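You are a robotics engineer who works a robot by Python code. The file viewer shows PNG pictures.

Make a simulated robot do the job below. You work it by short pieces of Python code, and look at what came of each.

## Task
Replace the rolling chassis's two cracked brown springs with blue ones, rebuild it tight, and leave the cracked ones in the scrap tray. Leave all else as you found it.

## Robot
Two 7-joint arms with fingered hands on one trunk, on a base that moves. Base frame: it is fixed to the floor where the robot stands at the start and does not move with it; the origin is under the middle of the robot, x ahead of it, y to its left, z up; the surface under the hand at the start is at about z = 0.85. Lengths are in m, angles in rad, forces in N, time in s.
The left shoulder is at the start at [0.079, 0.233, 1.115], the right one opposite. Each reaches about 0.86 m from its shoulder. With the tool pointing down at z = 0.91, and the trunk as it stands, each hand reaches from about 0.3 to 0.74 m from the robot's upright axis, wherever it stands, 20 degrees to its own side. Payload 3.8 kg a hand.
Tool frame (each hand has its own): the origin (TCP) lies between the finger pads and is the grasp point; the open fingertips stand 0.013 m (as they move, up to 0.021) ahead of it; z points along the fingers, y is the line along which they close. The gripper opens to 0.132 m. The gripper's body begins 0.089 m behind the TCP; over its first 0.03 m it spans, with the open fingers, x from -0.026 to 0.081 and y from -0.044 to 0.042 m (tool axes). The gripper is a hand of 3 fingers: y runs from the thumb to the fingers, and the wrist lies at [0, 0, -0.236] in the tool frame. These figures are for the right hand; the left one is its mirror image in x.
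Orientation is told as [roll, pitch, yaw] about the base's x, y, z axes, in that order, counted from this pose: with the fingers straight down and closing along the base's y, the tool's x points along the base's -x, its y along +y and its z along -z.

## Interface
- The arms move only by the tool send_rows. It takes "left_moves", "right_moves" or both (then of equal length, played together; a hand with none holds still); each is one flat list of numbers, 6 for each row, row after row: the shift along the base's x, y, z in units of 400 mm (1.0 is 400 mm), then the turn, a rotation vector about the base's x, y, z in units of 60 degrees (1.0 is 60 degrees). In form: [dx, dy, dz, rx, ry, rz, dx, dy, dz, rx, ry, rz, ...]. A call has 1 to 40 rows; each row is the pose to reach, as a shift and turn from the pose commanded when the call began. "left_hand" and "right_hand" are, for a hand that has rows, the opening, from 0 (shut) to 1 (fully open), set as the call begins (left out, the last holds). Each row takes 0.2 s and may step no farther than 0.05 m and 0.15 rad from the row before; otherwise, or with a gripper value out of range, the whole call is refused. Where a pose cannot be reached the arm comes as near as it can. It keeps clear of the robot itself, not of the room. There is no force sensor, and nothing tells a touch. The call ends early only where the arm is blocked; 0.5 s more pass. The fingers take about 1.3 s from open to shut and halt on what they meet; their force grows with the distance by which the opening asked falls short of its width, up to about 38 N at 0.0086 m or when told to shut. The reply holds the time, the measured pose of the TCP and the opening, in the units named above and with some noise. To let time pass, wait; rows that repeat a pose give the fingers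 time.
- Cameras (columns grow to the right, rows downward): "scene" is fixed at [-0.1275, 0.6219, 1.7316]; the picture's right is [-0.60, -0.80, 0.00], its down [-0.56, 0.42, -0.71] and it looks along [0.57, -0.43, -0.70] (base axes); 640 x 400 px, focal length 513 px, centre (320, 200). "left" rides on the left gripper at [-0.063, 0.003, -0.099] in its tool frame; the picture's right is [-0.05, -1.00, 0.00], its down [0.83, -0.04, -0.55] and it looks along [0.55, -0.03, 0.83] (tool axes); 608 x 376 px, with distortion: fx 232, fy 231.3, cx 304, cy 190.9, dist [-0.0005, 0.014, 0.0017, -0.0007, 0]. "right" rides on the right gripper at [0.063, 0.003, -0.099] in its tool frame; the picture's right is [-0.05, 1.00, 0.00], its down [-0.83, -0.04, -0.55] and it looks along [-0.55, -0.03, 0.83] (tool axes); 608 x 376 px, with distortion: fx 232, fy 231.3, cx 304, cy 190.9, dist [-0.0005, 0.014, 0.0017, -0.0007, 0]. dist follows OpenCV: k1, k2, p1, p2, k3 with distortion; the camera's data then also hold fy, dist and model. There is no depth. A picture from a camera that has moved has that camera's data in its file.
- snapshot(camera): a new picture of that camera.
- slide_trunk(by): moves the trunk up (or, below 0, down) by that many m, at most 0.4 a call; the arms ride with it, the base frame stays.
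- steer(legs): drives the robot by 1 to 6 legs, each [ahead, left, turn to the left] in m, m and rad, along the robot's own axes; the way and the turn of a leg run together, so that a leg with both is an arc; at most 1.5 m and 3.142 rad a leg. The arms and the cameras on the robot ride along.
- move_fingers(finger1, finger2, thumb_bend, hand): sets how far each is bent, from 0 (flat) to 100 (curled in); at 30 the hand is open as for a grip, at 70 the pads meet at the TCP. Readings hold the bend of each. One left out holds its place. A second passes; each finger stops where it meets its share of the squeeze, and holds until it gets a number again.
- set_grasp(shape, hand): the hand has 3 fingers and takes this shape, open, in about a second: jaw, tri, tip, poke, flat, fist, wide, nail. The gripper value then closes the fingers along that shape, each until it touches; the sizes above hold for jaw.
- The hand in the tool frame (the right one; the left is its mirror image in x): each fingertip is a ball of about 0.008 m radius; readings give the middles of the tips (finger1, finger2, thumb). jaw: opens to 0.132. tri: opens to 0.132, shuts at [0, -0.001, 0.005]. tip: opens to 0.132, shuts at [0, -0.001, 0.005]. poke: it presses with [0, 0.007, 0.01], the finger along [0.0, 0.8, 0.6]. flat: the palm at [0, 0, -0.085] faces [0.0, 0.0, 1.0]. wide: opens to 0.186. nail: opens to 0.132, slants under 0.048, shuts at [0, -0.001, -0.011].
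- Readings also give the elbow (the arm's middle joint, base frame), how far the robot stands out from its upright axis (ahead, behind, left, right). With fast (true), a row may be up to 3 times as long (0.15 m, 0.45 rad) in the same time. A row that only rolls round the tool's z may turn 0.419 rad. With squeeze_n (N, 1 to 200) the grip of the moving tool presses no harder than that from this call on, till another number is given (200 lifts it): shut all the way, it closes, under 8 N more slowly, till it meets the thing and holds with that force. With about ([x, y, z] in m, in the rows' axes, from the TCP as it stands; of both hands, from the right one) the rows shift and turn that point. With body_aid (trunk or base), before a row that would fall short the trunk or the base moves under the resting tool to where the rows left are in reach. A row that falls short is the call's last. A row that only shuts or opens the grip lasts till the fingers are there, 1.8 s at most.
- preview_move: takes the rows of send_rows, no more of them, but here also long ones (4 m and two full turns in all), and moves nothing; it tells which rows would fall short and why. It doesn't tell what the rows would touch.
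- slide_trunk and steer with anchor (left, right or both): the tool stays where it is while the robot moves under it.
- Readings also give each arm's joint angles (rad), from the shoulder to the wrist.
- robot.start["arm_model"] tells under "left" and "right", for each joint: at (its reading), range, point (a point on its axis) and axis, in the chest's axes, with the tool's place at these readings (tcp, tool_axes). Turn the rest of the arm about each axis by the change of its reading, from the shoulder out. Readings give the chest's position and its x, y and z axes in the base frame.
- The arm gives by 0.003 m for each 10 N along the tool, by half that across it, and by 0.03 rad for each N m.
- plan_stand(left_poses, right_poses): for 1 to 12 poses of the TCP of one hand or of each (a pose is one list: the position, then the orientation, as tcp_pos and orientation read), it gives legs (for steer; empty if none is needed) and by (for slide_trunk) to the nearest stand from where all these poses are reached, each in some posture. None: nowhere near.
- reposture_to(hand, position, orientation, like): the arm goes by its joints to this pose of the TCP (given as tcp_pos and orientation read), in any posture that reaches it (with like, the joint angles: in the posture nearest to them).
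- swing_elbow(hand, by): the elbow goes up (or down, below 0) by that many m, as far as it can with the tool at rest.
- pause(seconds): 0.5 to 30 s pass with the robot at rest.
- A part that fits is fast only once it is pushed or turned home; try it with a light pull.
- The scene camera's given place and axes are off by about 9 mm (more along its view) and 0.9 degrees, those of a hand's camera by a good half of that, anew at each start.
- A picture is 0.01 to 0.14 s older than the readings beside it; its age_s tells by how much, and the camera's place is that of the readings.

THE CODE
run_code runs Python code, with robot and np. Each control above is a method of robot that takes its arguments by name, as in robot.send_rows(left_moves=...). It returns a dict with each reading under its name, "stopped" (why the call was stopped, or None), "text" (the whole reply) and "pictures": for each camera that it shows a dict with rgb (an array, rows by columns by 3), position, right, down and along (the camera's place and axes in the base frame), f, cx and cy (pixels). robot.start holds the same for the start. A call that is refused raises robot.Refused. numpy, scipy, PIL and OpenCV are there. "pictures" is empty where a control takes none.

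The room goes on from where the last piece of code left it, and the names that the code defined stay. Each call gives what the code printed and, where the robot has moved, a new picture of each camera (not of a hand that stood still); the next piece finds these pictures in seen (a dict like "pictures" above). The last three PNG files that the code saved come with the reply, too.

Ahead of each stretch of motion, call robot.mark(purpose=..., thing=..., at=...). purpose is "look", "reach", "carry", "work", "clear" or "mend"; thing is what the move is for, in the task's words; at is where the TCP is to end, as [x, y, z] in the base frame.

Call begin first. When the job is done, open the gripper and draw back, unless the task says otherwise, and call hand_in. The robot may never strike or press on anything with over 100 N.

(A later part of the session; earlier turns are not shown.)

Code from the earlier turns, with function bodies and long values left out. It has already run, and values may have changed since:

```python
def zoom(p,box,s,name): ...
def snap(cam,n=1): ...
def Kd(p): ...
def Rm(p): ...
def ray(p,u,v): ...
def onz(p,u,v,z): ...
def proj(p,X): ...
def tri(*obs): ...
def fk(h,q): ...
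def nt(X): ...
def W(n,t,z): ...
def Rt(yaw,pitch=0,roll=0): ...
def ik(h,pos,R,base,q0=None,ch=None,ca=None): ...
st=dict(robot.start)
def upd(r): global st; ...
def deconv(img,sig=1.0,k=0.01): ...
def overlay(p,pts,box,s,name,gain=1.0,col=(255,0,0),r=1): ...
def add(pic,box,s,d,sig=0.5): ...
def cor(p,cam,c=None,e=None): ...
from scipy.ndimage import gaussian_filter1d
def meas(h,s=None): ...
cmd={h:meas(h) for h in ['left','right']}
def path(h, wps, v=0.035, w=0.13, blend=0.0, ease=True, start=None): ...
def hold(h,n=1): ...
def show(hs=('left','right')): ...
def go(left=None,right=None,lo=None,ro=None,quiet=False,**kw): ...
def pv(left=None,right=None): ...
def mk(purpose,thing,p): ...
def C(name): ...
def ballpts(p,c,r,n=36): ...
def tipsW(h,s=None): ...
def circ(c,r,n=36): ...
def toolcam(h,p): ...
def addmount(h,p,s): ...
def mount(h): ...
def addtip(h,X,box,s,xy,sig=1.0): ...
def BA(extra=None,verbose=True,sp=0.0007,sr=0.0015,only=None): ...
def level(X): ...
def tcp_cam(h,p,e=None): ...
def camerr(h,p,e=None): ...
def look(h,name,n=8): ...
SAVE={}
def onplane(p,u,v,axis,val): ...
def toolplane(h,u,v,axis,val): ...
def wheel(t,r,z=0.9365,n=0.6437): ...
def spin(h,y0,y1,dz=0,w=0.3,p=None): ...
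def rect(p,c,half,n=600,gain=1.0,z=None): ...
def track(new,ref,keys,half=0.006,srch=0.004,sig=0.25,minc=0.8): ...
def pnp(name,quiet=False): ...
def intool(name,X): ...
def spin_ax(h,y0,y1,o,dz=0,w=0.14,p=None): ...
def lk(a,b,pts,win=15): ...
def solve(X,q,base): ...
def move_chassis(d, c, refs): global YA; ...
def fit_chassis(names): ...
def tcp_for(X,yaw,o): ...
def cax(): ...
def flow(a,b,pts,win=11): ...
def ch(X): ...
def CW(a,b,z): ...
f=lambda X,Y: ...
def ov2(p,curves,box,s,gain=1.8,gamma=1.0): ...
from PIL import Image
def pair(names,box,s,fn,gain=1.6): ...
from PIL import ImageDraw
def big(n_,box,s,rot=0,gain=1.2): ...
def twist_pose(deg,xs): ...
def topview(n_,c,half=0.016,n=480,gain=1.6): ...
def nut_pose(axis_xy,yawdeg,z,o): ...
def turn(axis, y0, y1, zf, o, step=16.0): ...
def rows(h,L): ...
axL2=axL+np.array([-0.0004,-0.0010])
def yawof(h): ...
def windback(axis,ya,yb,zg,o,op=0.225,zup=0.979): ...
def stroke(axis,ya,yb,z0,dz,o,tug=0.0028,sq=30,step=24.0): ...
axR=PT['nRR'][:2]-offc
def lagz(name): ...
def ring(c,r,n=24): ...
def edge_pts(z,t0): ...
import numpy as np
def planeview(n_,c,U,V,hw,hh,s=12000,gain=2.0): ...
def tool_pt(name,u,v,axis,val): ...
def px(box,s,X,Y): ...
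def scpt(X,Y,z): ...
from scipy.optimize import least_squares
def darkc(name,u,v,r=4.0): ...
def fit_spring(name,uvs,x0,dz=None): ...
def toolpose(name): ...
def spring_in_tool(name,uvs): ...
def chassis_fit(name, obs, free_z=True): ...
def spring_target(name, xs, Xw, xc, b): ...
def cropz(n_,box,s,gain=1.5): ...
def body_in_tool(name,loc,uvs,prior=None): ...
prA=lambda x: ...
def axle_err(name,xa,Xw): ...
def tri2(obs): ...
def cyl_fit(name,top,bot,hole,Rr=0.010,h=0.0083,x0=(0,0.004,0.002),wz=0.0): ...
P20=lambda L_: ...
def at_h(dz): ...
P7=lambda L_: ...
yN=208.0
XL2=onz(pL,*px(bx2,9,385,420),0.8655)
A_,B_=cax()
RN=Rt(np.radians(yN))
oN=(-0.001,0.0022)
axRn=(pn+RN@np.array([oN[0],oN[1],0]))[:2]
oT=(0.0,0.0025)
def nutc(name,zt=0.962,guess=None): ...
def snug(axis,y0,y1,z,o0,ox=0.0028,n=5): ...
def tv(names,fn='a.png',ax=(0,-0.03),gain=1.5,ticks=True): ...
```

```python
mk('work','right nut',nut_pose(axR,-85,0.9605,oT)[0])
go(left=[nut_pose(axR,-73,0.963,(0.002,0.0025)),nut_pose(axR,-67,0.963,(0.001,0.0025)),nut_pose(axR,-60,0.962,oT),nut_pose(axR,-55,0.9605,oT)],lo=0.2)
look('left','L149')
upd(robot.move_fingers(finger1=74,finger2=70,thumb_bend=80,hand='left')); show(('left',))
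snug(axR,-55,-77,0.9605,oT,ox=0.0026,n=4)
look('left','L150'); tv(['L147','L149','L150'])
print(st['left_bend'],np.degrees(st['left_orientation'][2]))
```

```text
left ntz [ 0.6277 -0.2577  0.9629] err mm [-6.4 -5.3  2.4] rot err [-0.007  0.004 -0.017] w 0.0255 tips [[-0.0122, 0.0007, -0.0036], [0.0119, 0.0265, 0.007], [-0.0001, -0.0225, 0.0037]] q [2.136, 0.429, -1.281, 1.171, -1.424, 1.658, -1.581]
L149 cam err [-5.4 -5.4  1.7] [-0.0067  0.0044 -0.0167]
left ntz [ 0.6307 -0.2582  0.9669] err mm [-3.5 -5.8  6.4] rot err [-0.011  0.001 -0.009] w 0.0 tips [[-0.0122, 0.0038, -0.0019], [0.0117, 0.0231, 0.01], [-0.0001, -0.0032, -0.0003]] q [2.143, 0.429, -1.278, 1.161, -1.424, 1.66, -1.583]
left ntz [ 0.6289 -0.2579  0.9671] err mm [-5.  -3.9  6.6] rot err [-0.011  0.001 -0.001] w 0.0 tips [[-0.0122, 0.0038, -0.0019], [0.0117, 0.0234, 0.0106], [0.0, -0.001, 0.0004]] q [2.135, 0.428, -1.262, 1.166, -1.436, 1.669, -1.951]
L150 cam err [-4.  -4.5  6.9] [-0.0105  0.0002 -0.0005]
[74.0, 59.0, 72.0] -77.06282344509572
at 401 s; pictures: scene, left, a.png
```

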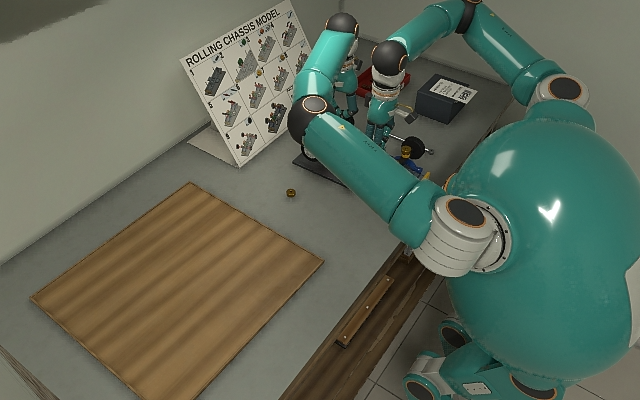

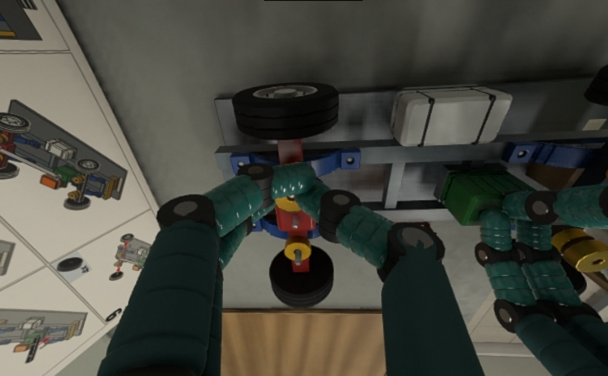

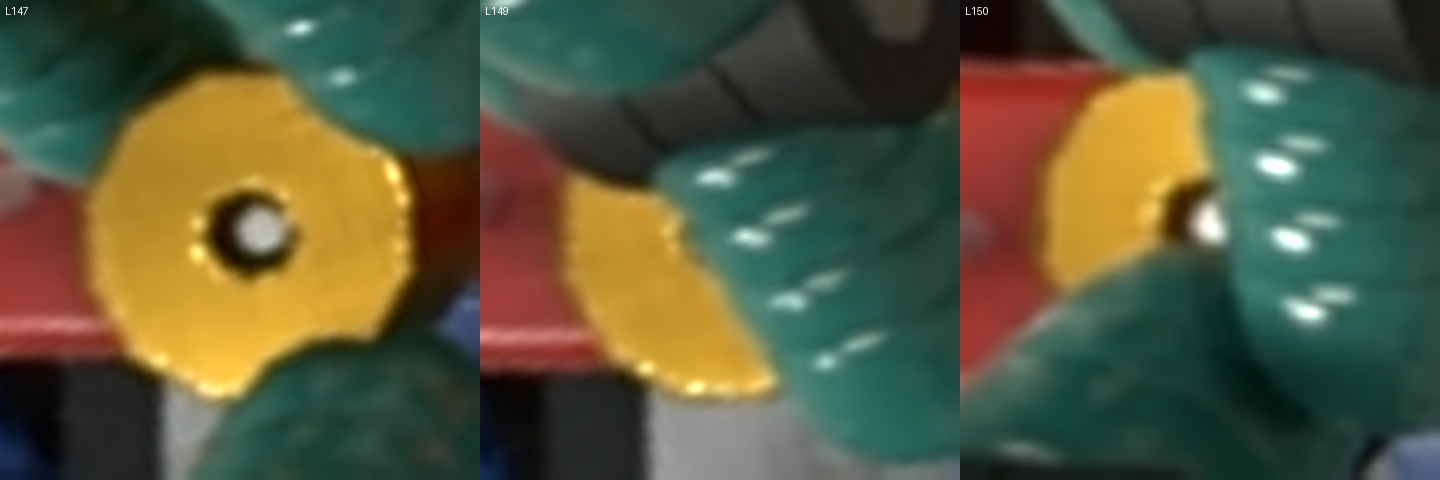

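```python
mk('mend','right nut',nut_pose(axR,-55,0.976,oT)[0])
go(left=[nut_pose(axR,-77,0.968,(0.001,0.0025)),nut_pose(axR,-77,0.975,oT),nut_pose(axR,-72,0.978,oT),nut_pose(axR,-64,0.978,oT),nut_pose(axR,-56,0.976,oT)],lo=0.2)
look('left','L151'); tv(['L145','L147','L151'],gain=1.1)
show(('right',))
```

```text
left ntz [ 0.6341 -0.2519  0.977 ] err mm [-0.1  0.5  1. ] rot err [-0.001 -0.002  0.002] w 0.0251 tips [[-0.0125, 0.0216, 0.0051], [0.0117, 0.0221, 0.0048], [0.0005, -0.0213, 0.0041]] q [2.155, 0.438, -1.271, 1.152, -1.422, 1.684, -1.6]
L151 cam err [1.5 1.6 0.4] [ 0.0003 -0.0031  0.0038]
right ntz [ 0.4948 -0.2306  0.9545] err mm [-1.1 -1.8  7. ] rot err [-0.003 -0.004 -0.002] w 0.0061 tips [[0.0122, 0.0047, 0.0023], [-0.0114, 0.0035, 0.0024], [-0.0001, -0.0082, 0.0018]] q [2.079, 0.937, -1.278, 2.073, 1.815, -1.564, -0.045]
at 402 s; pictures: scene, left, a.png
```

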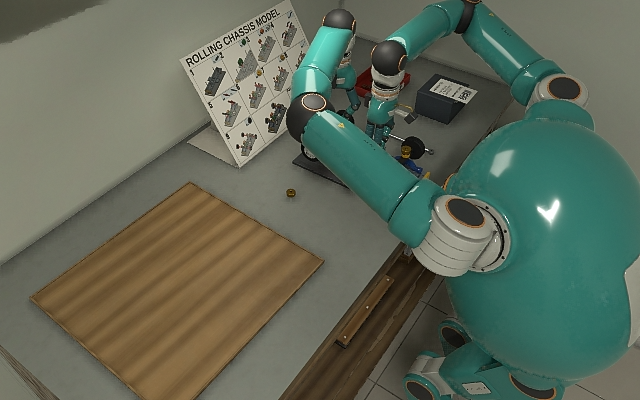

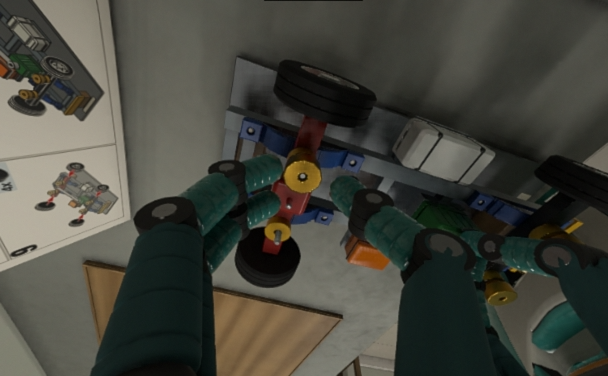

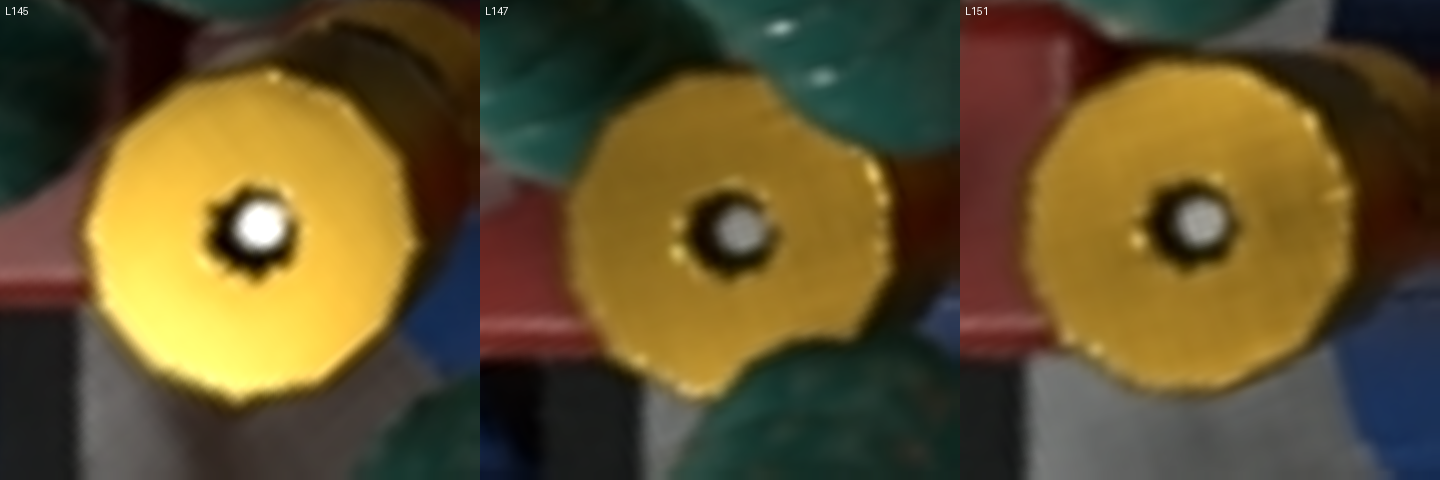

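```python
from scipy.ndimage import map_coordinates as _mc
def phase12(name,ax=(0,-0.03),sect=None,dbg=False):
    a=topview(name,CW(ax[0],ax[1],0.9622),gain=1.0).astype(float)
    y=(a[...,0]*0.6+a[...,1]*0.4)-a[...,2]*0.7; y=np.minimum(y,(a[...,1]-0.3*a[...,2])*1.3)
    m=(a[...,0]>a[...,2]*1.8)&(a[...,1]>a[...,0]*0.55)&(a[...,0]>a[...,1]*0.95)&(a[...,0]>40)
    cx_,cy_=240.,240.; th=np.radians(np.arange(0,360,2.0))
    for it in range(4):
        rr=np.arange(135,200,0.5) if it<2 else np.arange(148,182,0.5)
        P_=_mc(y,[cy_+np.outer(np.sin(th),rr),cx_+np.outer(np.cos(th),rr)],order=1)
        g=-np.gradient(gaussian_filter1d(P_,5,axis=1),axis=1); k=g.argmax(1); r_=rr[k]; w=g.max(1)
        ok=(k>1)&(k<len(rr)-2)&(w>0.35*np.median(w))
        if sect is not None: ok&=((np.degrees(th)-sect[0])%360<=(sect[1]-sect[0])%360)
        def tri(x): 
            d=(th-x[3]+np.pi/12*0)%(np.pi/6)-np.pi/12
            return x[0]/np.cos(d)+x[1]*np.cos(th)+x[2]*np.sin(th)
        best=min((least_squares(lambda x:(tri(x)-r_)[ok],[160,0,0,p_],loss='cauchy',f_scale=1.5) for p_ in np.radians([2,10,18,26])),key=lambda s:s.cost)
        cx_+=best.x[1]; cy_+=best.x[2]
    return round(np.degrees(best.x[3])%30,1),round(best.x[0]/15,2),round(best.cost/ok.sum(),2),int(ok.sum()),(round(cx_),round(cy_))
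for n_ in ('L71','L74','L143','L144','L145','L146','L147','L151'): print(n_,phase12(n_))
```

```text
L71 (np.float64(2.2), np.float64(10.81), np.float64(2.11), 180, (230, 223))
L74 (np.float64(28.1), np.float64(11.23), np.float64(1.83), 180, (243, 234))
L143 (np.float64(27.2), np.float64(10.5), np.float64(1.9), 164, (242, 245))
L144 (np.float64(5.0), np.float64(10.18), np.float64(2.19), 170, (253, 218))
L145 (np.float64(3.8), np.float64(10.66), np.float64(1.3), 180, (251, 231))
L146 (np.float64(4.6), np.float64(10.76), np.float64(1.51), 150, (249, 232))
L147 (np.float64(14.3), np.float64(10.73), np.float64(2.06), 160, (249, 235))
L151 (np.float64(18.6), np.float64(10.79), np.float64(1.39), 180, (230, 224))
at 402 s; pictures: none, as the robot has not moved
```

```python
mk('work','right nut',nut_pose(axR,-76,0.9605,oT)[0])
go(left=[nut_pose(axR,-56,0.969,oT),nut_pose(axR,-56,0.9605,oT)])
upd(robot.move_fingers(finger1=73,finger2=70,thumb_bend=80,hand='left')); show(('left',))
look('left','L152')
snug(axR,-56,-74,0.9605,oT,ox=0.0024,n=4)
look('left','L153'); tv(['L151','L152','L153'],gain=1.2)
print(st['left_bend'],np.degrees(st['left_orientation'][2]))
for n_ in ('L152','L153'): print(n_,phase12(n_))
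```

```text
left ntz [ 0.6351 -0.2518  0.9603] err mm [ 1.   0.5 -0.2] rot err [-0.001 -0.003  0.002] w 0.0253 tips [[-0.0125, 0.0216, 0.0051], [0.0114, 0.0211, 0.0049], [0.0005, -0.0213, 0.0041]] q [2.129, 0.438, -1.281, 1.169, -1.44, 1.66, -1.595]
left ntz [ 0.6315 -0.2526  0.962 ] err mm [-2.7 -0.2  1.5] rot err [ 0.002 -0.008 -0.005] w 0.0158 tips [[-0.0124, 0.0154, 0.0069], [0.0118, 0.0161, 0.0093], [-0.0004, -0.0124, 0.0023]] q [2.135, 0.435, -1.281, 1.176, -1.44, 1.66, -1.588]
L152 cam err [-2.8 -1.6 -0.1] [ 0.0018 -0.0085 -0.0013]
left ntz [ 0.6308 -0.2517  0.9623] err mm [-3.2  2.2  1.8] rot err [ 0.012 -0.003  0.003] w 0.0129 tips [[-0.0124, 0.0154, 0.0069], [0.0117, 0.0119, 0.0074], [-0.0002, -0.0094, 0.0024]] q [2.129, 0.429, -1.272, 1.171, -1.447, 1.679, -1.897]
L153 cam err [-2.4  3.3  0.2] [ 0.0119 -0.0014  0.005 ]
[64.0, 66.0, 68.0] -73.85425979236311
L152 (np.float64(16.9), np.float64(10.74), np.float64(1.36), 165, (262, 251))
L153 (np.float64(17.3), np.float64(10.76), np.float64(1.61), 160, (253, 244))
at 405 s; pictures: scene, left, a.png
```

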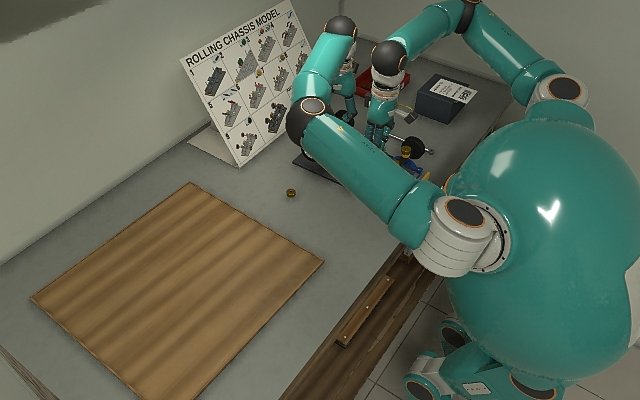

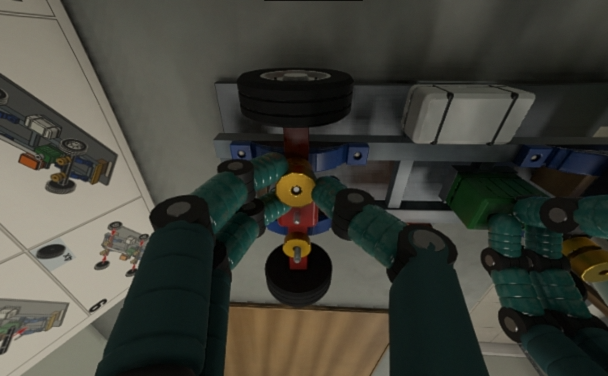

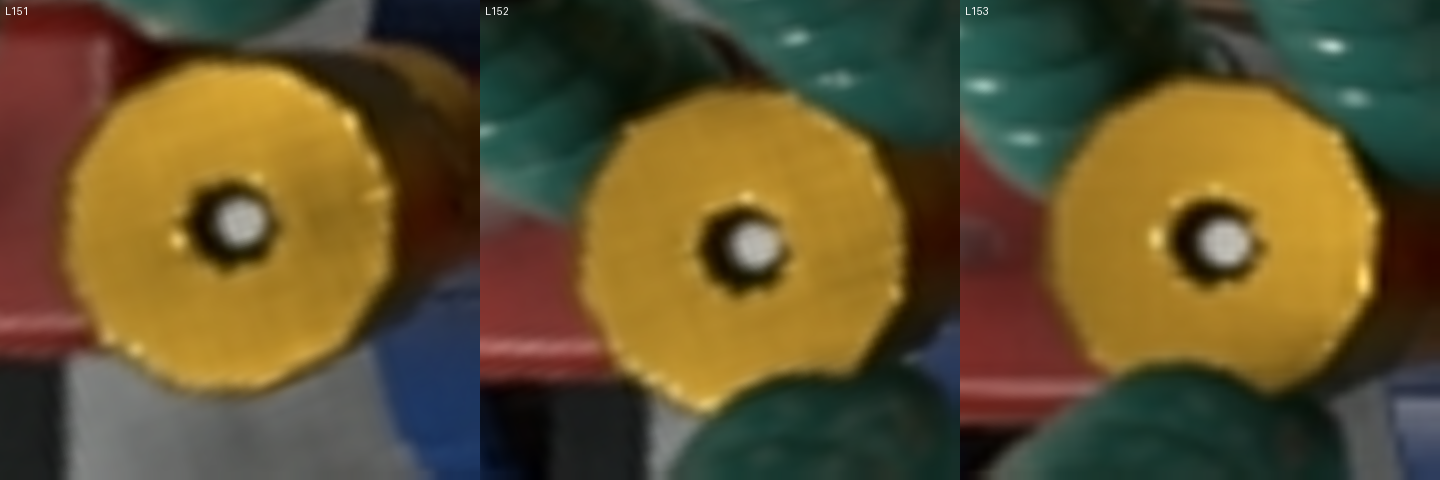

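```python
mk('clear','right nut',nut_pose(axR,-74,0.99,oT)[0])
go(left=[nut_pose(axR,-74,0.9615,(0.001,0.0025)),nut_pose(axR,-74,0.965,oT),nut_pose(axR,-74,0.975,oT)],lo=0.225)
look('left','L154'); print(phase12('L154'))
NLc=XL2[:2]+np.array([-0.0003,-0.0003])
hov=nut_pose(NLc,yN,0.892,(0.0,0.003)); p0=cmd['left'][0]
mid=lambda s,z:np.r_[p0[:2]*(1-s)+hov[0][:2]*s,z]
Ry=lambda y:Rt(np.radians(y))
L=path('left',[(mid(0.02,0.995),Ry(-60),0.02),(mid(0.4,1.0),Ry(50),0.04),(mid(0.85,0.99),Ry(160),0.04),(mid(1,0.94),Ry(205),0.035),(hov[0],hov[1],0.025)],w=0.33,blend=0.6)
print(len(L)); 
for P_,R_ in L: print(np.round(nt(P_),3),end=' ')
pv(L,None)
```

```text
left ntz [ 0.6326 -0.251   0.9743] err mm [-1.4  0.5 -0.7] rot err [-0.002 -0.004  0.001] w 0.0319 tips [[-0.0118, 0.0236, 0.0059], [0.0119, 0.0265, 0.0059], [0.001, -0.0239, 0.0035]] q [2.147, 0.438, -1.258, 1.161, -1.435, 1.689, -1.909]
L154 cam err [ 0.1 -0.  -1.6] [-0.0016 -0.0045  0.0019]
(np.float64(17.4), np.float64(10.67), np.float64(1.34), 180, (258, 236))
19
[ 0.634 -0.25   0.982] [ 0.634 -0.244  0.992] [ 0.634 -0.233  0.996] [ 0.634 -0.221  0.997] [ 0.634 -0.209  0.998] [ 0.634 -0.196  0.998] [ 0.633 -0.184  0.999] [ 0.633 -0.171  0.999] [ 0.633 -0.157  0.998] [ 0.633 -0.143  0.996] [ 0.633 -0.128  0.995] [ 0.633 -0.114  0.993] [ 0.633 -0.1    0.991] [ 0.633 -0.086  0.983] [ 0.633 -0.074  0.966] [ 0.633 -0.064  0.945] [ 0.633 -0.059  0.922] [ 0.633 -0.059  0.902] [ 0.633 -0.059  0.892] 19 every row is in reach
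left fingertips at the last pose, as now bent (base frame): [[0.623, 0.102, 0.886], [0.645, 0.111, 0.886], [0.611, 0.15, 0.888]]
at 406 s; pictures: scene, left
```

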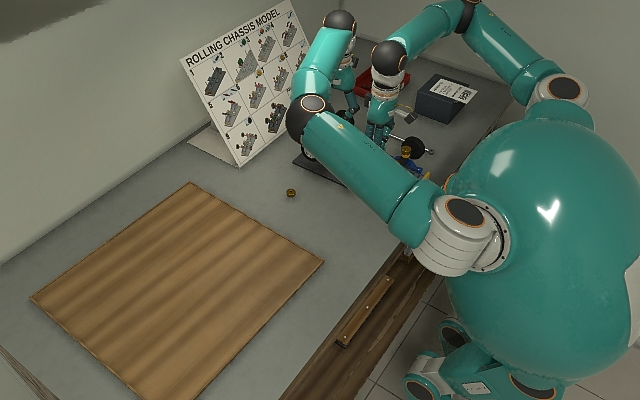

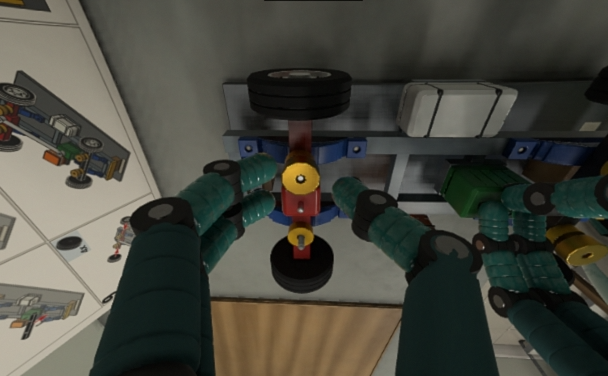

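```python
mk('reach','left nut',hov[0])
go(left=L,fast=True)
look('left','L155')
c=np.r_[NLc,0.8655]; uv=np.array(proj(C('L155'),c)).ravel(); print(uv)
bx=(int(uv[0])-50,int(uv[1])-50,int(uv[0])+50,int(uv[1])+50); print(bx); cropz('L155',bx,9,1.6).save('a.png')
```

```text
left ntz [ 0.6327 -0.0579  0.8899] err mm [ 0.2  0.8 -2.1] rot err [ 0.001  0.001 -0.001] w 0.0293 tips [[-0.0122, 0.0224, 0.0059], [0.0122, 0.0234, 0.0047], [-0.0007, -0.0226, 0.0049]] q [2.192, 0.997, -1.73, 1.7, -1.279, 1.286, 2.896]
L155 cam err [ 0.7 -0.9  0. ] [-0.0032  0.0016 -0.0006]
[302.5908 167.8095]
(252, 117, 352, 217)
at 411 s; pictures: scene, left, a.png
```

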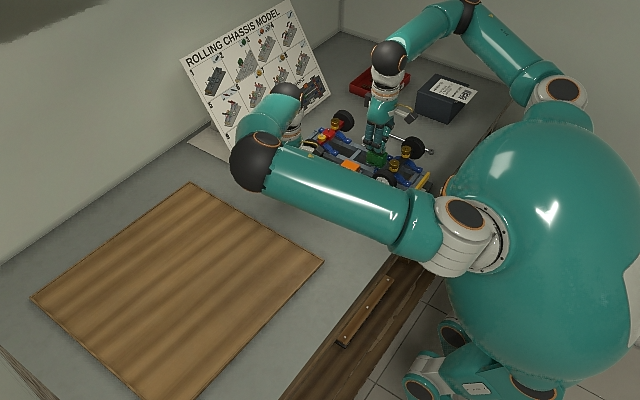

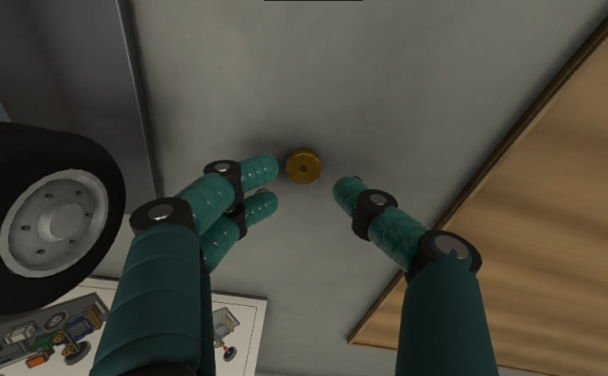

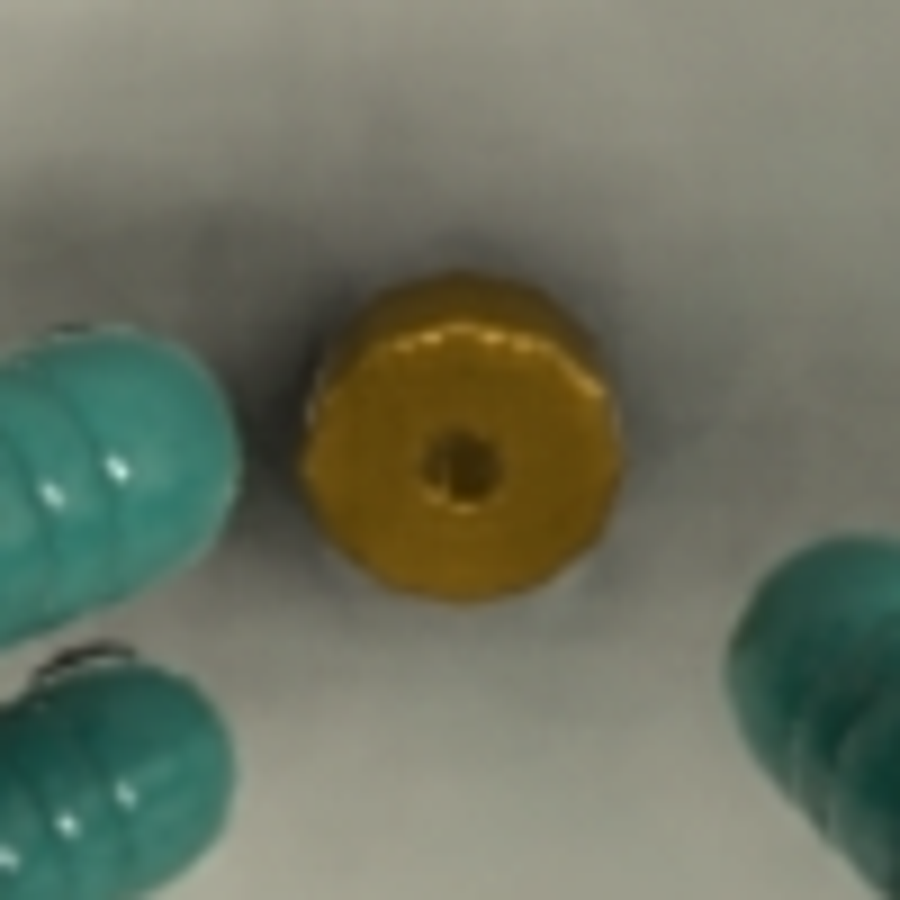

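```python
pL=C('L155'); uv=px(bx,9,462,468)
for z in (0.863,0.8642,0.8655):
    X=onz(pL,uv[0],uv[1],z); e1=onz(pL,*px(bx,9,302,468),z); e2=onz(pL,*px(bx,9,626,468),z)
    print(z,X,np.round(intool('L155',X),4),'dia',np.linalg.norm(e1-e2))
t_=intool('L155',onz(pL,uv[0],uv[1],0.8648))
pg=cmd['left'][0]+RN@np.array([t_[0],t_[1]-0.003,0]); pg[2]=0.8665
mk('reach','left nut',pg)
go(left=[(np.r_[pg[:2],z],RN) for z in (0.886,0.878,0.872,0.868,0.8665)])
look('left','L156')
go(left=hold('left',3),lo=0.02,squeeze_n=14)
look('left','L157')
pair(['L156','L157'],(260,145,345,230),7,'b.png',1.8)
```

```text
0.863 [0.625  0.1271 0.863 ] [0.0014 0.0017 0.029 ] dia 0.023365362936446164
0.8642 [0.6244 0.1268 0.8642] [0.0008 0.0017 0.0278] dia 0.023154278634355704
0.8655 [0.6238 0.1265 0.8655] [0.0001 0.0017 0.0265] dia 0.022925603973757692
left ntz [ 0.6332 -0.0568  0.8669] err mm [0.5 0.6 0.4] rot err [ 0.001  0.001 -0.003] w 0.0293 tips [[-0.0122, 0.0224, 0.0059], [0.0122, 0.0234, 0.0047], [-0.0007, -0.0226, 0.0049]] q [2.152, 0.986, -1.745, 1.702, -1.318, 1.246, 2.901]
L156 cam err [ 1.4  0.7 -0.8] [-0.0019 -0.0006 -0.0001]
left ntz [ 0.6331 -0.0569  0.867 ] err mm [0.4 0.5 0.5] rot err [ 0.001  0.001 -0.003] w 0.0141 tips [[-0.012, 0.0151, 0.005], [0.0127, 0.0142, 0.0034], [-0.0007, -0.0159, 0.0047]] q [2.152, 0.986, -1.745, 1.702, -1.316, 1.246, 2.901]
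L157 cam err [ 1.4  0.6 -0.8] [-0.0024 -0.0007 -0.0001]
at 413 s; pictures: scene, left, b.png
```

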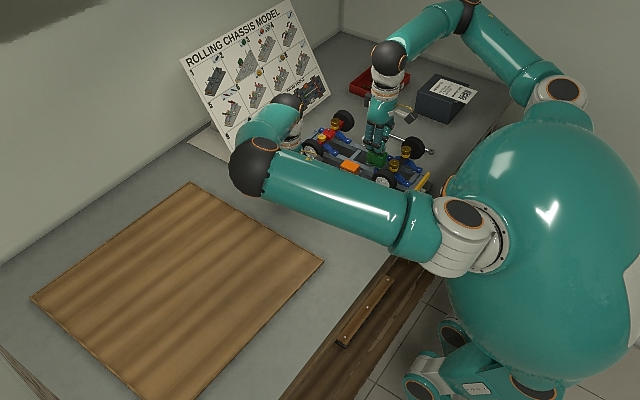

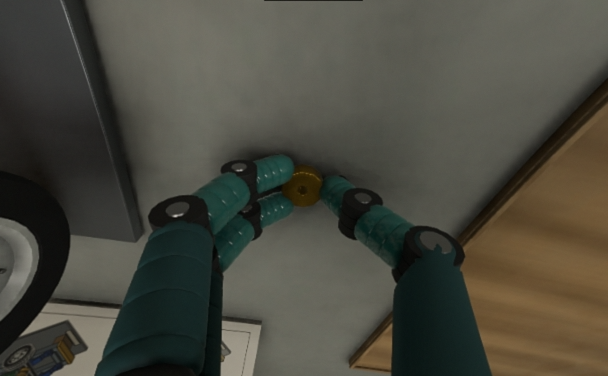

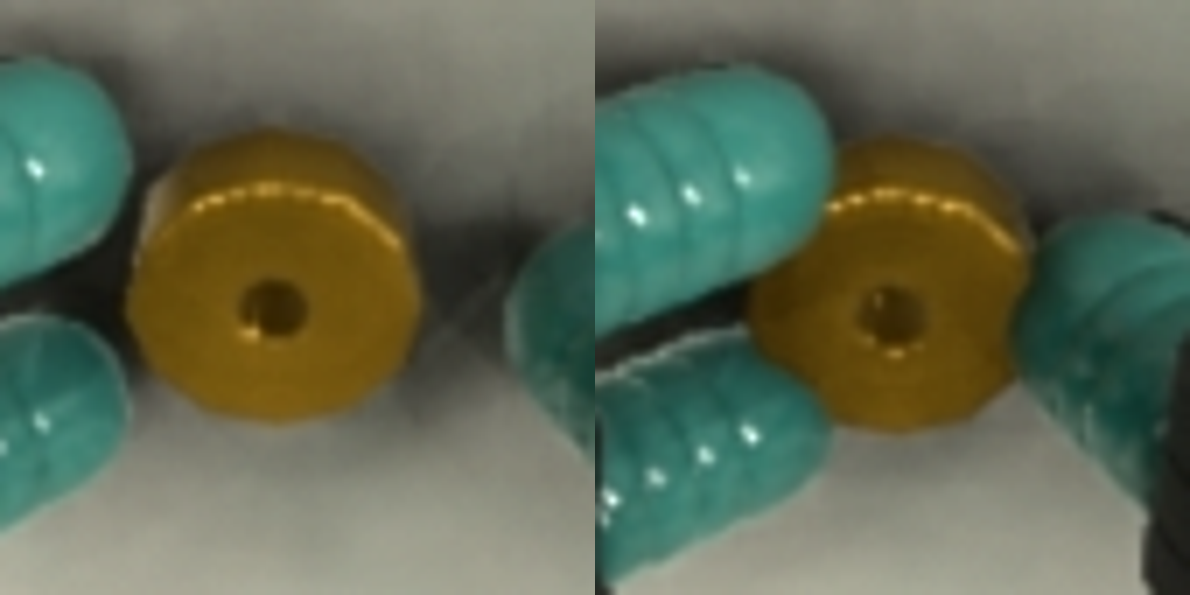

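```python
axLn=axRn+0.06*B_[:2]; print(axLn,axL2)
hv=nut_pose(axLn,yN,0.980,oN); p0=cmd['left'][0]
mk('carry','left nut',hv[0])
L=path('left',[(p0+[0,0,0.012],None,0.008),(np.r_[p0[:2]*0.92+hv[0][:2]*0.08,0.997],None,0.04),(np.r_[hv[0][:2],0.997],None,0.03),(hv[0],None,0.01)],blend=0.6)
for P_,R_ in L: print(np.round(nt(P_),3),end=' ')
go(left=L)
look('left','L158')
bx=(185,40,385,240); cropz('L158',bx,5,1.7).save('a.png')
pair(['L157','L158'],(260,145,345,230),7,'b.png',1.8)
```

```text
[0.6622 0.003 ] [0.663  0.0022]
[ 0.633 -0.057  0.87 ] [ 0.633 -0.058  0.88 ] [ 0.633 -0.06   0.907] [ 0.633 -0.063  0.944] [ 0.633 -0.069  0.979] [ 0.633 -0.088  0.995] [ 0.634 -0.116  0.997] [ 0.634 -0.145  0.997] [ 0.634 -0.172  0.996] [ 0.635 -0.186  0.992] [ 0.635 -0.188  0.984] [ 0.635 -0.188  0.98 ] left ntz [ 0.6353 -0.1891  0.9797] err mm [ 0.5 -0.7 -0.3] rot err [ 0.001  0.001 -0.003] w 0.014 tips [[-0.012, 0.0151, 0.005], [0.0127, 0.0142, 0.0034], [-0.0007, -0.0159, 0.0047]] q [2.34, 0.66, -1.628, 1.361, -1.131, 1.463, 2.943]
L158 cam err [ 0.5 -0.6 -1.9] [-0.001   0.0015 -0.0012]
at 416 s; pictures: scene, left, a.png, b.png
```

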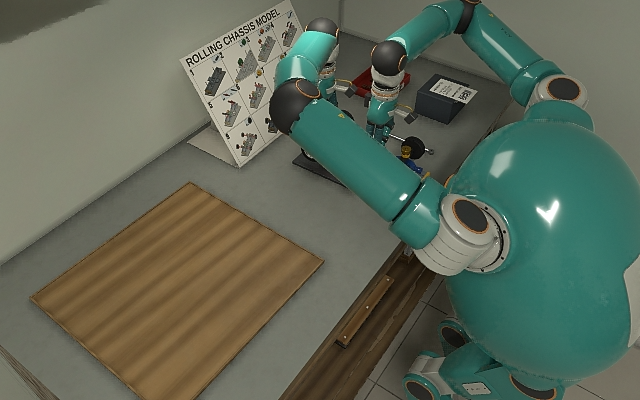

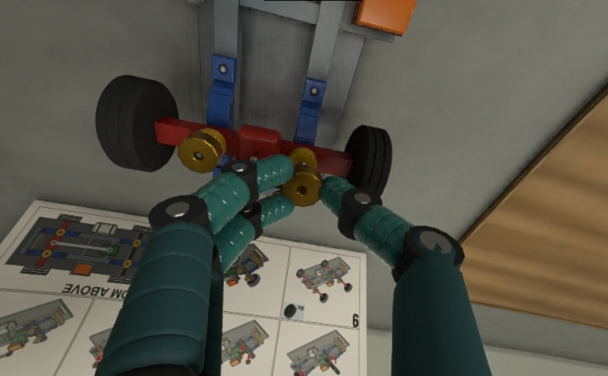

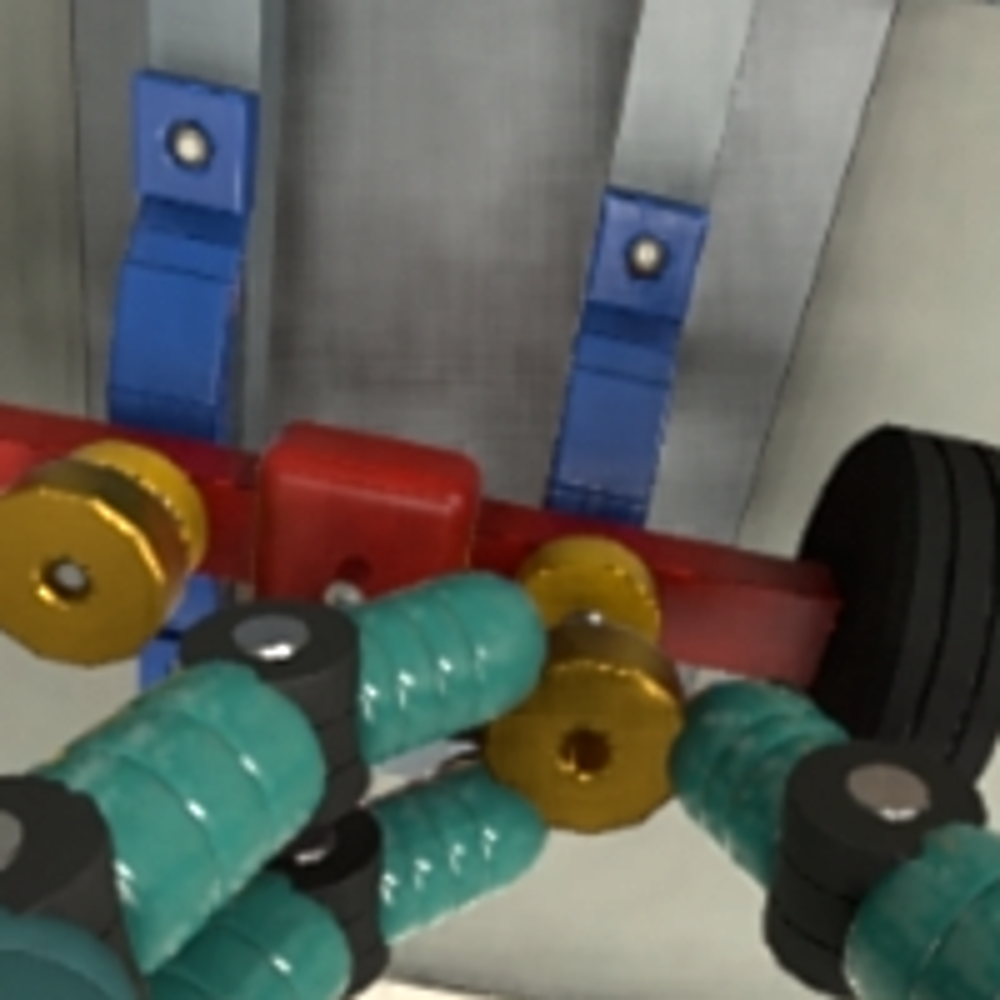

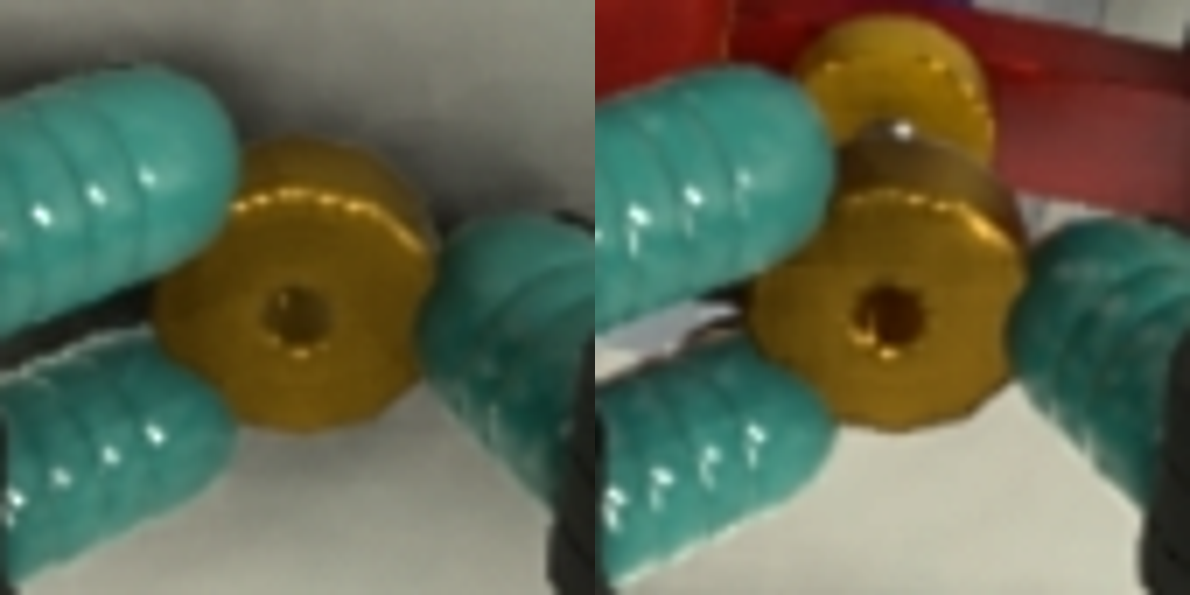

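```python
obs=[((-0.04,-0.03,0.9183),px(bx,5,189,144)),((-0.04,0.03,0.9183),px(bx,5,646,254)),((0,-0.03,0.9615),px(bx,5,69,575)),((0,0,0.9545),px(bx,5,343,596))]
x_,res_,Xw_=chassis_fit('L158',obs); print(np.round(x_,4),res_)
sL=Xw_((0,0.03,0.9615)); print('stud tip in tool',np.round(intool('L158',sL),4), sL)
uvn=px((260,145),7,890-595,315)
for z in (0.001,0.002,0.003): print('nut in tool',toolplane('left',uvn[0],uvn[1],2,z))
print((np.array(proj(C('L158'),Xw_((-0.0025,0.03,0.951)))).ravel()+0.5-np.array(bx[:2]))*5)
```

```text
[-0.0005 -0.0004 -0.0014 -0.0067] [-0.29  0.38  0.42 -0.07 -0.02 -0.36 -0.09  0.1 ]
stud tip in tool [-0.001  0.003  0.018] [0.6632 0.0018 0.9601]
nut in tool [-0.0009  0.0021  0.001 ]
nut in tool [-0.0002  0.0021  0.002 ]
nut in tool [0.0005 0.0021 0.003 ]
[586.2518 612.5836]
at 416 s; pictures: none, as the robot has not moved
```

```python
pn=cmd['left'][0]+RN@np.array([-0.0003,0.0006,0])
mk('carry','left nut',np.r_[pn[:2],0.967])
go(left=[(np.r_[pn[:2],z],RN) for z in (0.9785,0.9765,0.9745,0.9725,0.9705,0.969)])
look('left','L159')
pair(['L158','L159'],(260,130,360,230),6,'b.png',1.8)
```

```text
left ntz [ 0.6344 -0.1902  0.9691] err mm [-0.1 -1.1  0.1] rot err [-0.001  0.001 -0.003] w 0.014 tips [[-0.012, 0.0151, 0.005], [0.0127, 0.0142, 0.0034], [-0.0007, -0.0159, 0.0047]] q [2.327, 0.658, -1.635, 1.37, -1.141, 1.443, 2.948]
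L159 cam err [ 1.9 -0.2 -0.3] [-0.002   0.0015 -0.0015]
at 418 s; pictures: scene, left, b.png
```

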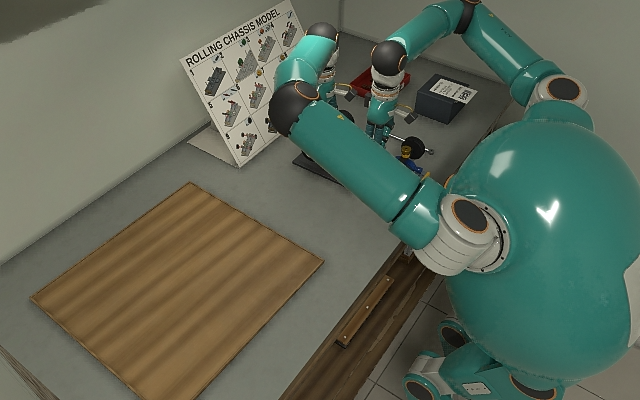

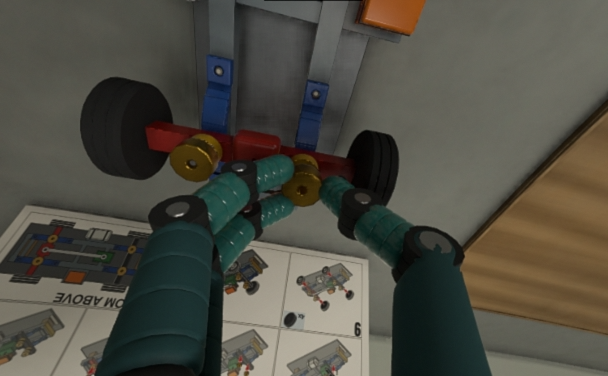

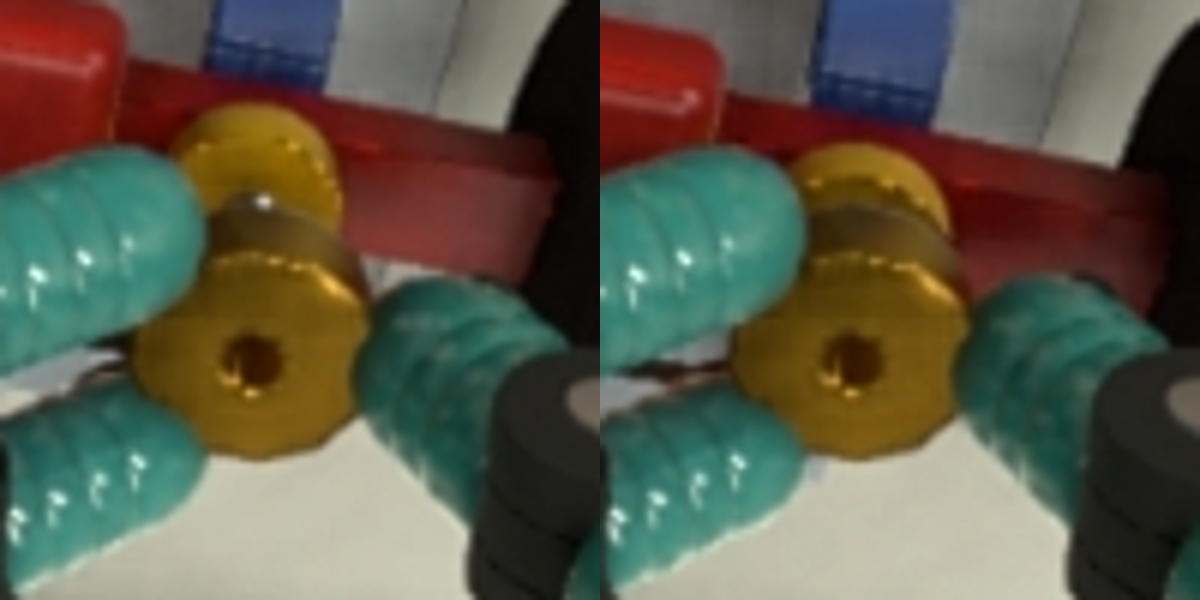

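```python
go(left=[(np.r_[pn[:2],z],RN) for z in (0.9675,0.966)])
look('left','L160')
oT=(0.0,0.0025)
mk('work','left nut',nut_pose(axL2,-122,0.9655,oT)[0])
print(pn, nut_pose(axL2,yN,0.966,oT)[0])
pair(['L159','L160'],(260,130,360,230),6,'b.png',1.8)
```

```text
left ntz [ 0.6347 -0.1897  0.9664] err mm [ 0.1 -0.7  0.4] rot err [-0.001 -0.001 -0.003] w 0.0139 tips [[-0.012, 0.0151, 0.005], [0.0127, 0.0142, 0.0034], [-0.0007, -0.0159, 0.0047]] q [2.323, 0.658, -1.637, 1.375, -1.145, 1.436, 2.951]
L160 cam err [ 0.7 -1.8 -0.9] [-0.0035  0.0002 -0.0001]
[0.6621 0.0047 0.98  ] [0.6619 0.0044 0.966 ]
at 418 s; pictures: scene, b.png
```

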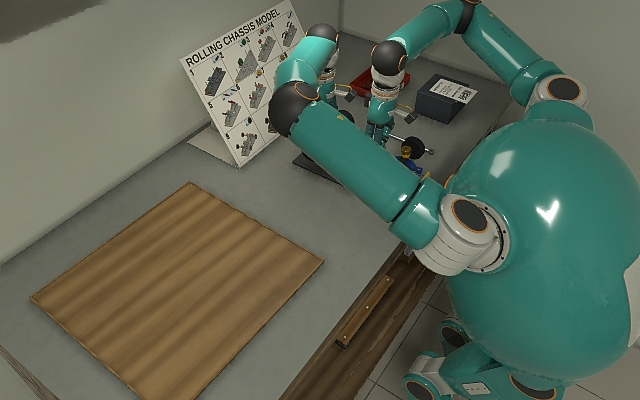

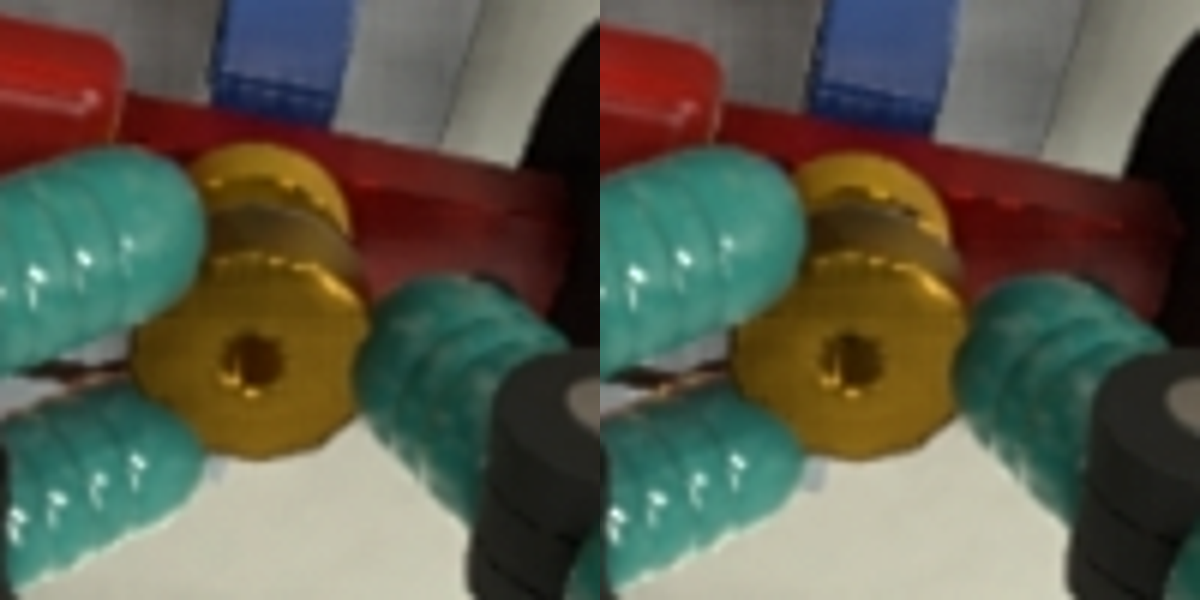

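```python
Lq=turn(axL2,yN,-122,lambda u:0.9652-0.0006*u,oT,step=20.0)
go(left=Lq,fast=True,squeeze_n=22)
look('left','L161')
go(left=[nut_pose(axL2,-122,0.9695,oT)])
look('left','L162')
pair(['L137','L161','L162'],(260,140,340,230),5,'b.png',1.8)
```

```text
left ntz [ 0.6333 -0.1904  0.9646] err mm [ 0.2 -0.5  0. ] rot err [-0.006 -0.     0.   ] w 0.014 tips [[-0.0126, 0.0144, 0.0049], [0.0116, 0.0132, 0.0049], [0.0004, -0.0149, 0.0028]] q [2.066, 0.625, -1.239, 1.377, -1.44, 1.681, -2.733]
L161 cam err [ 2.4 -0.4  0.5] [-0.0067  0.001   0.0018]
left ntz [ 0.6339 -0.1895  0.9655] err mm [ 0.8  0.3 -4. ] rot err [-0.005  0.003  0.003] w 0.0139 tips [[-0.0126, 0.0144, 0.0049], [0.0116, 0.0132, 0.0049], [0.0004, -0.0149, 0.0028]] q [2.068, 0.625, -1.239, 1.375, -1.438, 1.684, -2.73]
L162 cam err [ 1.6 -0.3 -3.1] [-0.0059  0.001   0.0074]
at 422 s; pictures: scene, left, b.png
```

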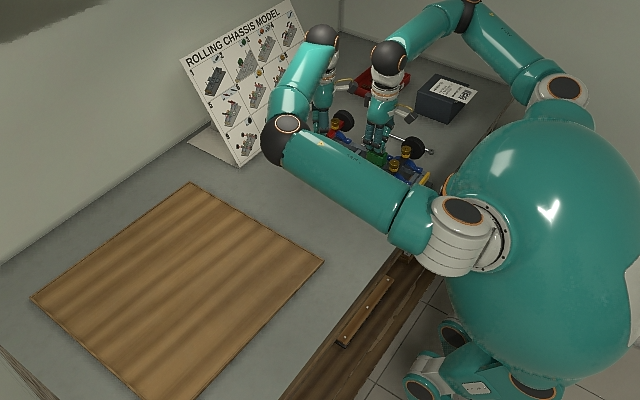

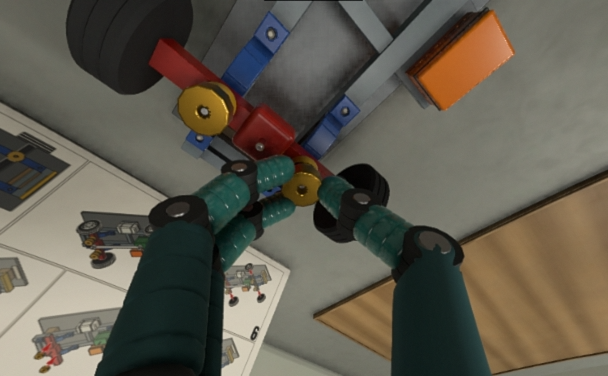

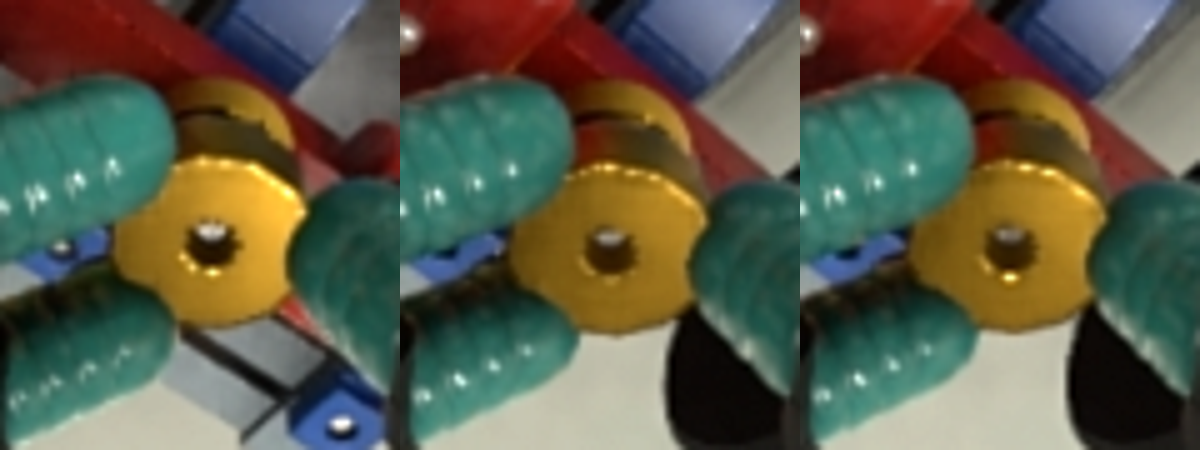

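```python
for k,(z0,dz) in enumerate(((0.9657,-0.0007),(0.9650,-0.0006),(0.9644,-0.0006))):
    windback(axL2,-122,174,z0,oT,op=0.195,zup=0.978)
    stroke(axL2,174,-122,z0,dz,oT,tug=0,sq=26)
    look('left','L%d'%(163+k))
pair(['L163','L164','L165'],(265,145,340,225),6,'b.png',1.7)
```

```text
left ntz [ 0.6362 -0.1898  0.9657] err mm [ 0.5 -0.4  0. ] rot err [ 0.003 -0.     0.004] w 0.0259 tips [[-0.0127, 0.0206, 0.0049], [0.0118, 0.0205, 0.005], [-0.0003, -0.0216, 0.0038]] q [2.299, 0.653, -1.607, 1.367, -1.169, 1.457, 2.367]
left ntz [ 0.6334 -0.1899  0.9639] err mm [ 0.3 -0.  -1.1] rot err [ 0.004 -0.002 -0.003] w 0.014 tips [[-0.0126, 0.015, 0.0051], [0.0119, 0.0133, 0.0048], [0.0001, -0.015, 0.0026]] q [2.091, 0.627, -1.253, 1.377, -1.428, 1.682, -2.731]
L163 cam err [ 2.4 -0.2 -0.4] [ 0.0012 -0.0027 -0.001 ]
left ntz [ 0.6358 -0.1887  0.9638] err mm [ 0.1  0.7 -1.2] rot err [ 0.002  0.006 -0.001] w 0.0252 tips [[-0.0123, 0.0214, 0.0063], [0.0118, 0.0201, 0.0055], [-0.0001, -0.0213, 0.004]] q [2.299, 0.651, -1.618, 1.361, -1.161, 1.45, 2.358]
left ntz [ 0.6322 -0.1913  0.9623] err mm [-0.9 -1.5 -2.1] rot err [-0.006  0.    -0.007] w 0.0126 tips [[-0.0117, 0.013, 0.0047], [0.012, 0.0157, 0.0054], [-0.0002, -0.0136, 0.0037]] q [2.065, 0.623, -1.243, 1.382, -1.442, 1.679, -2.733]
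L164 cam err [ 0.6 -1.6 -0.1] [-0.0045 -0.0005 -0.0059]
left ntz [ 0.6363 -0.1896  0.9642] err mm [ 0.6 -0.2 -0.2] rot err [ 0.001  0.003 -0.005] w 0.026 tips [[-0.0123, 0.0207, 0.0047], [0.0116, 0.0218, 0.0048], [0.0003, -0.0226, 0.004]] q [2.339, 0.653, -1.663, 1.365, -1.127, 1.426, 2.346]
left ntz [ 0.6327 -0.1908  0.9632] err mm [-0.4 -1.  -0.6] rot err [-0.003  0.001 -0.004] w 0.014 tips [[-0.0117, 0.0144, 0.0047], [0.0118, 0.0144, 0.0047], [-0.0004, -0.0139, 0.0031]] q [2.065, 0.625, -1.248, 1.382, -1.438, 1.672, -2.733]
L165 cam err [ 0.3 -0.5 -0.6] [-0.0056  0.0001 -0.0041]
at 448 s; pictures: scene, b.png
```

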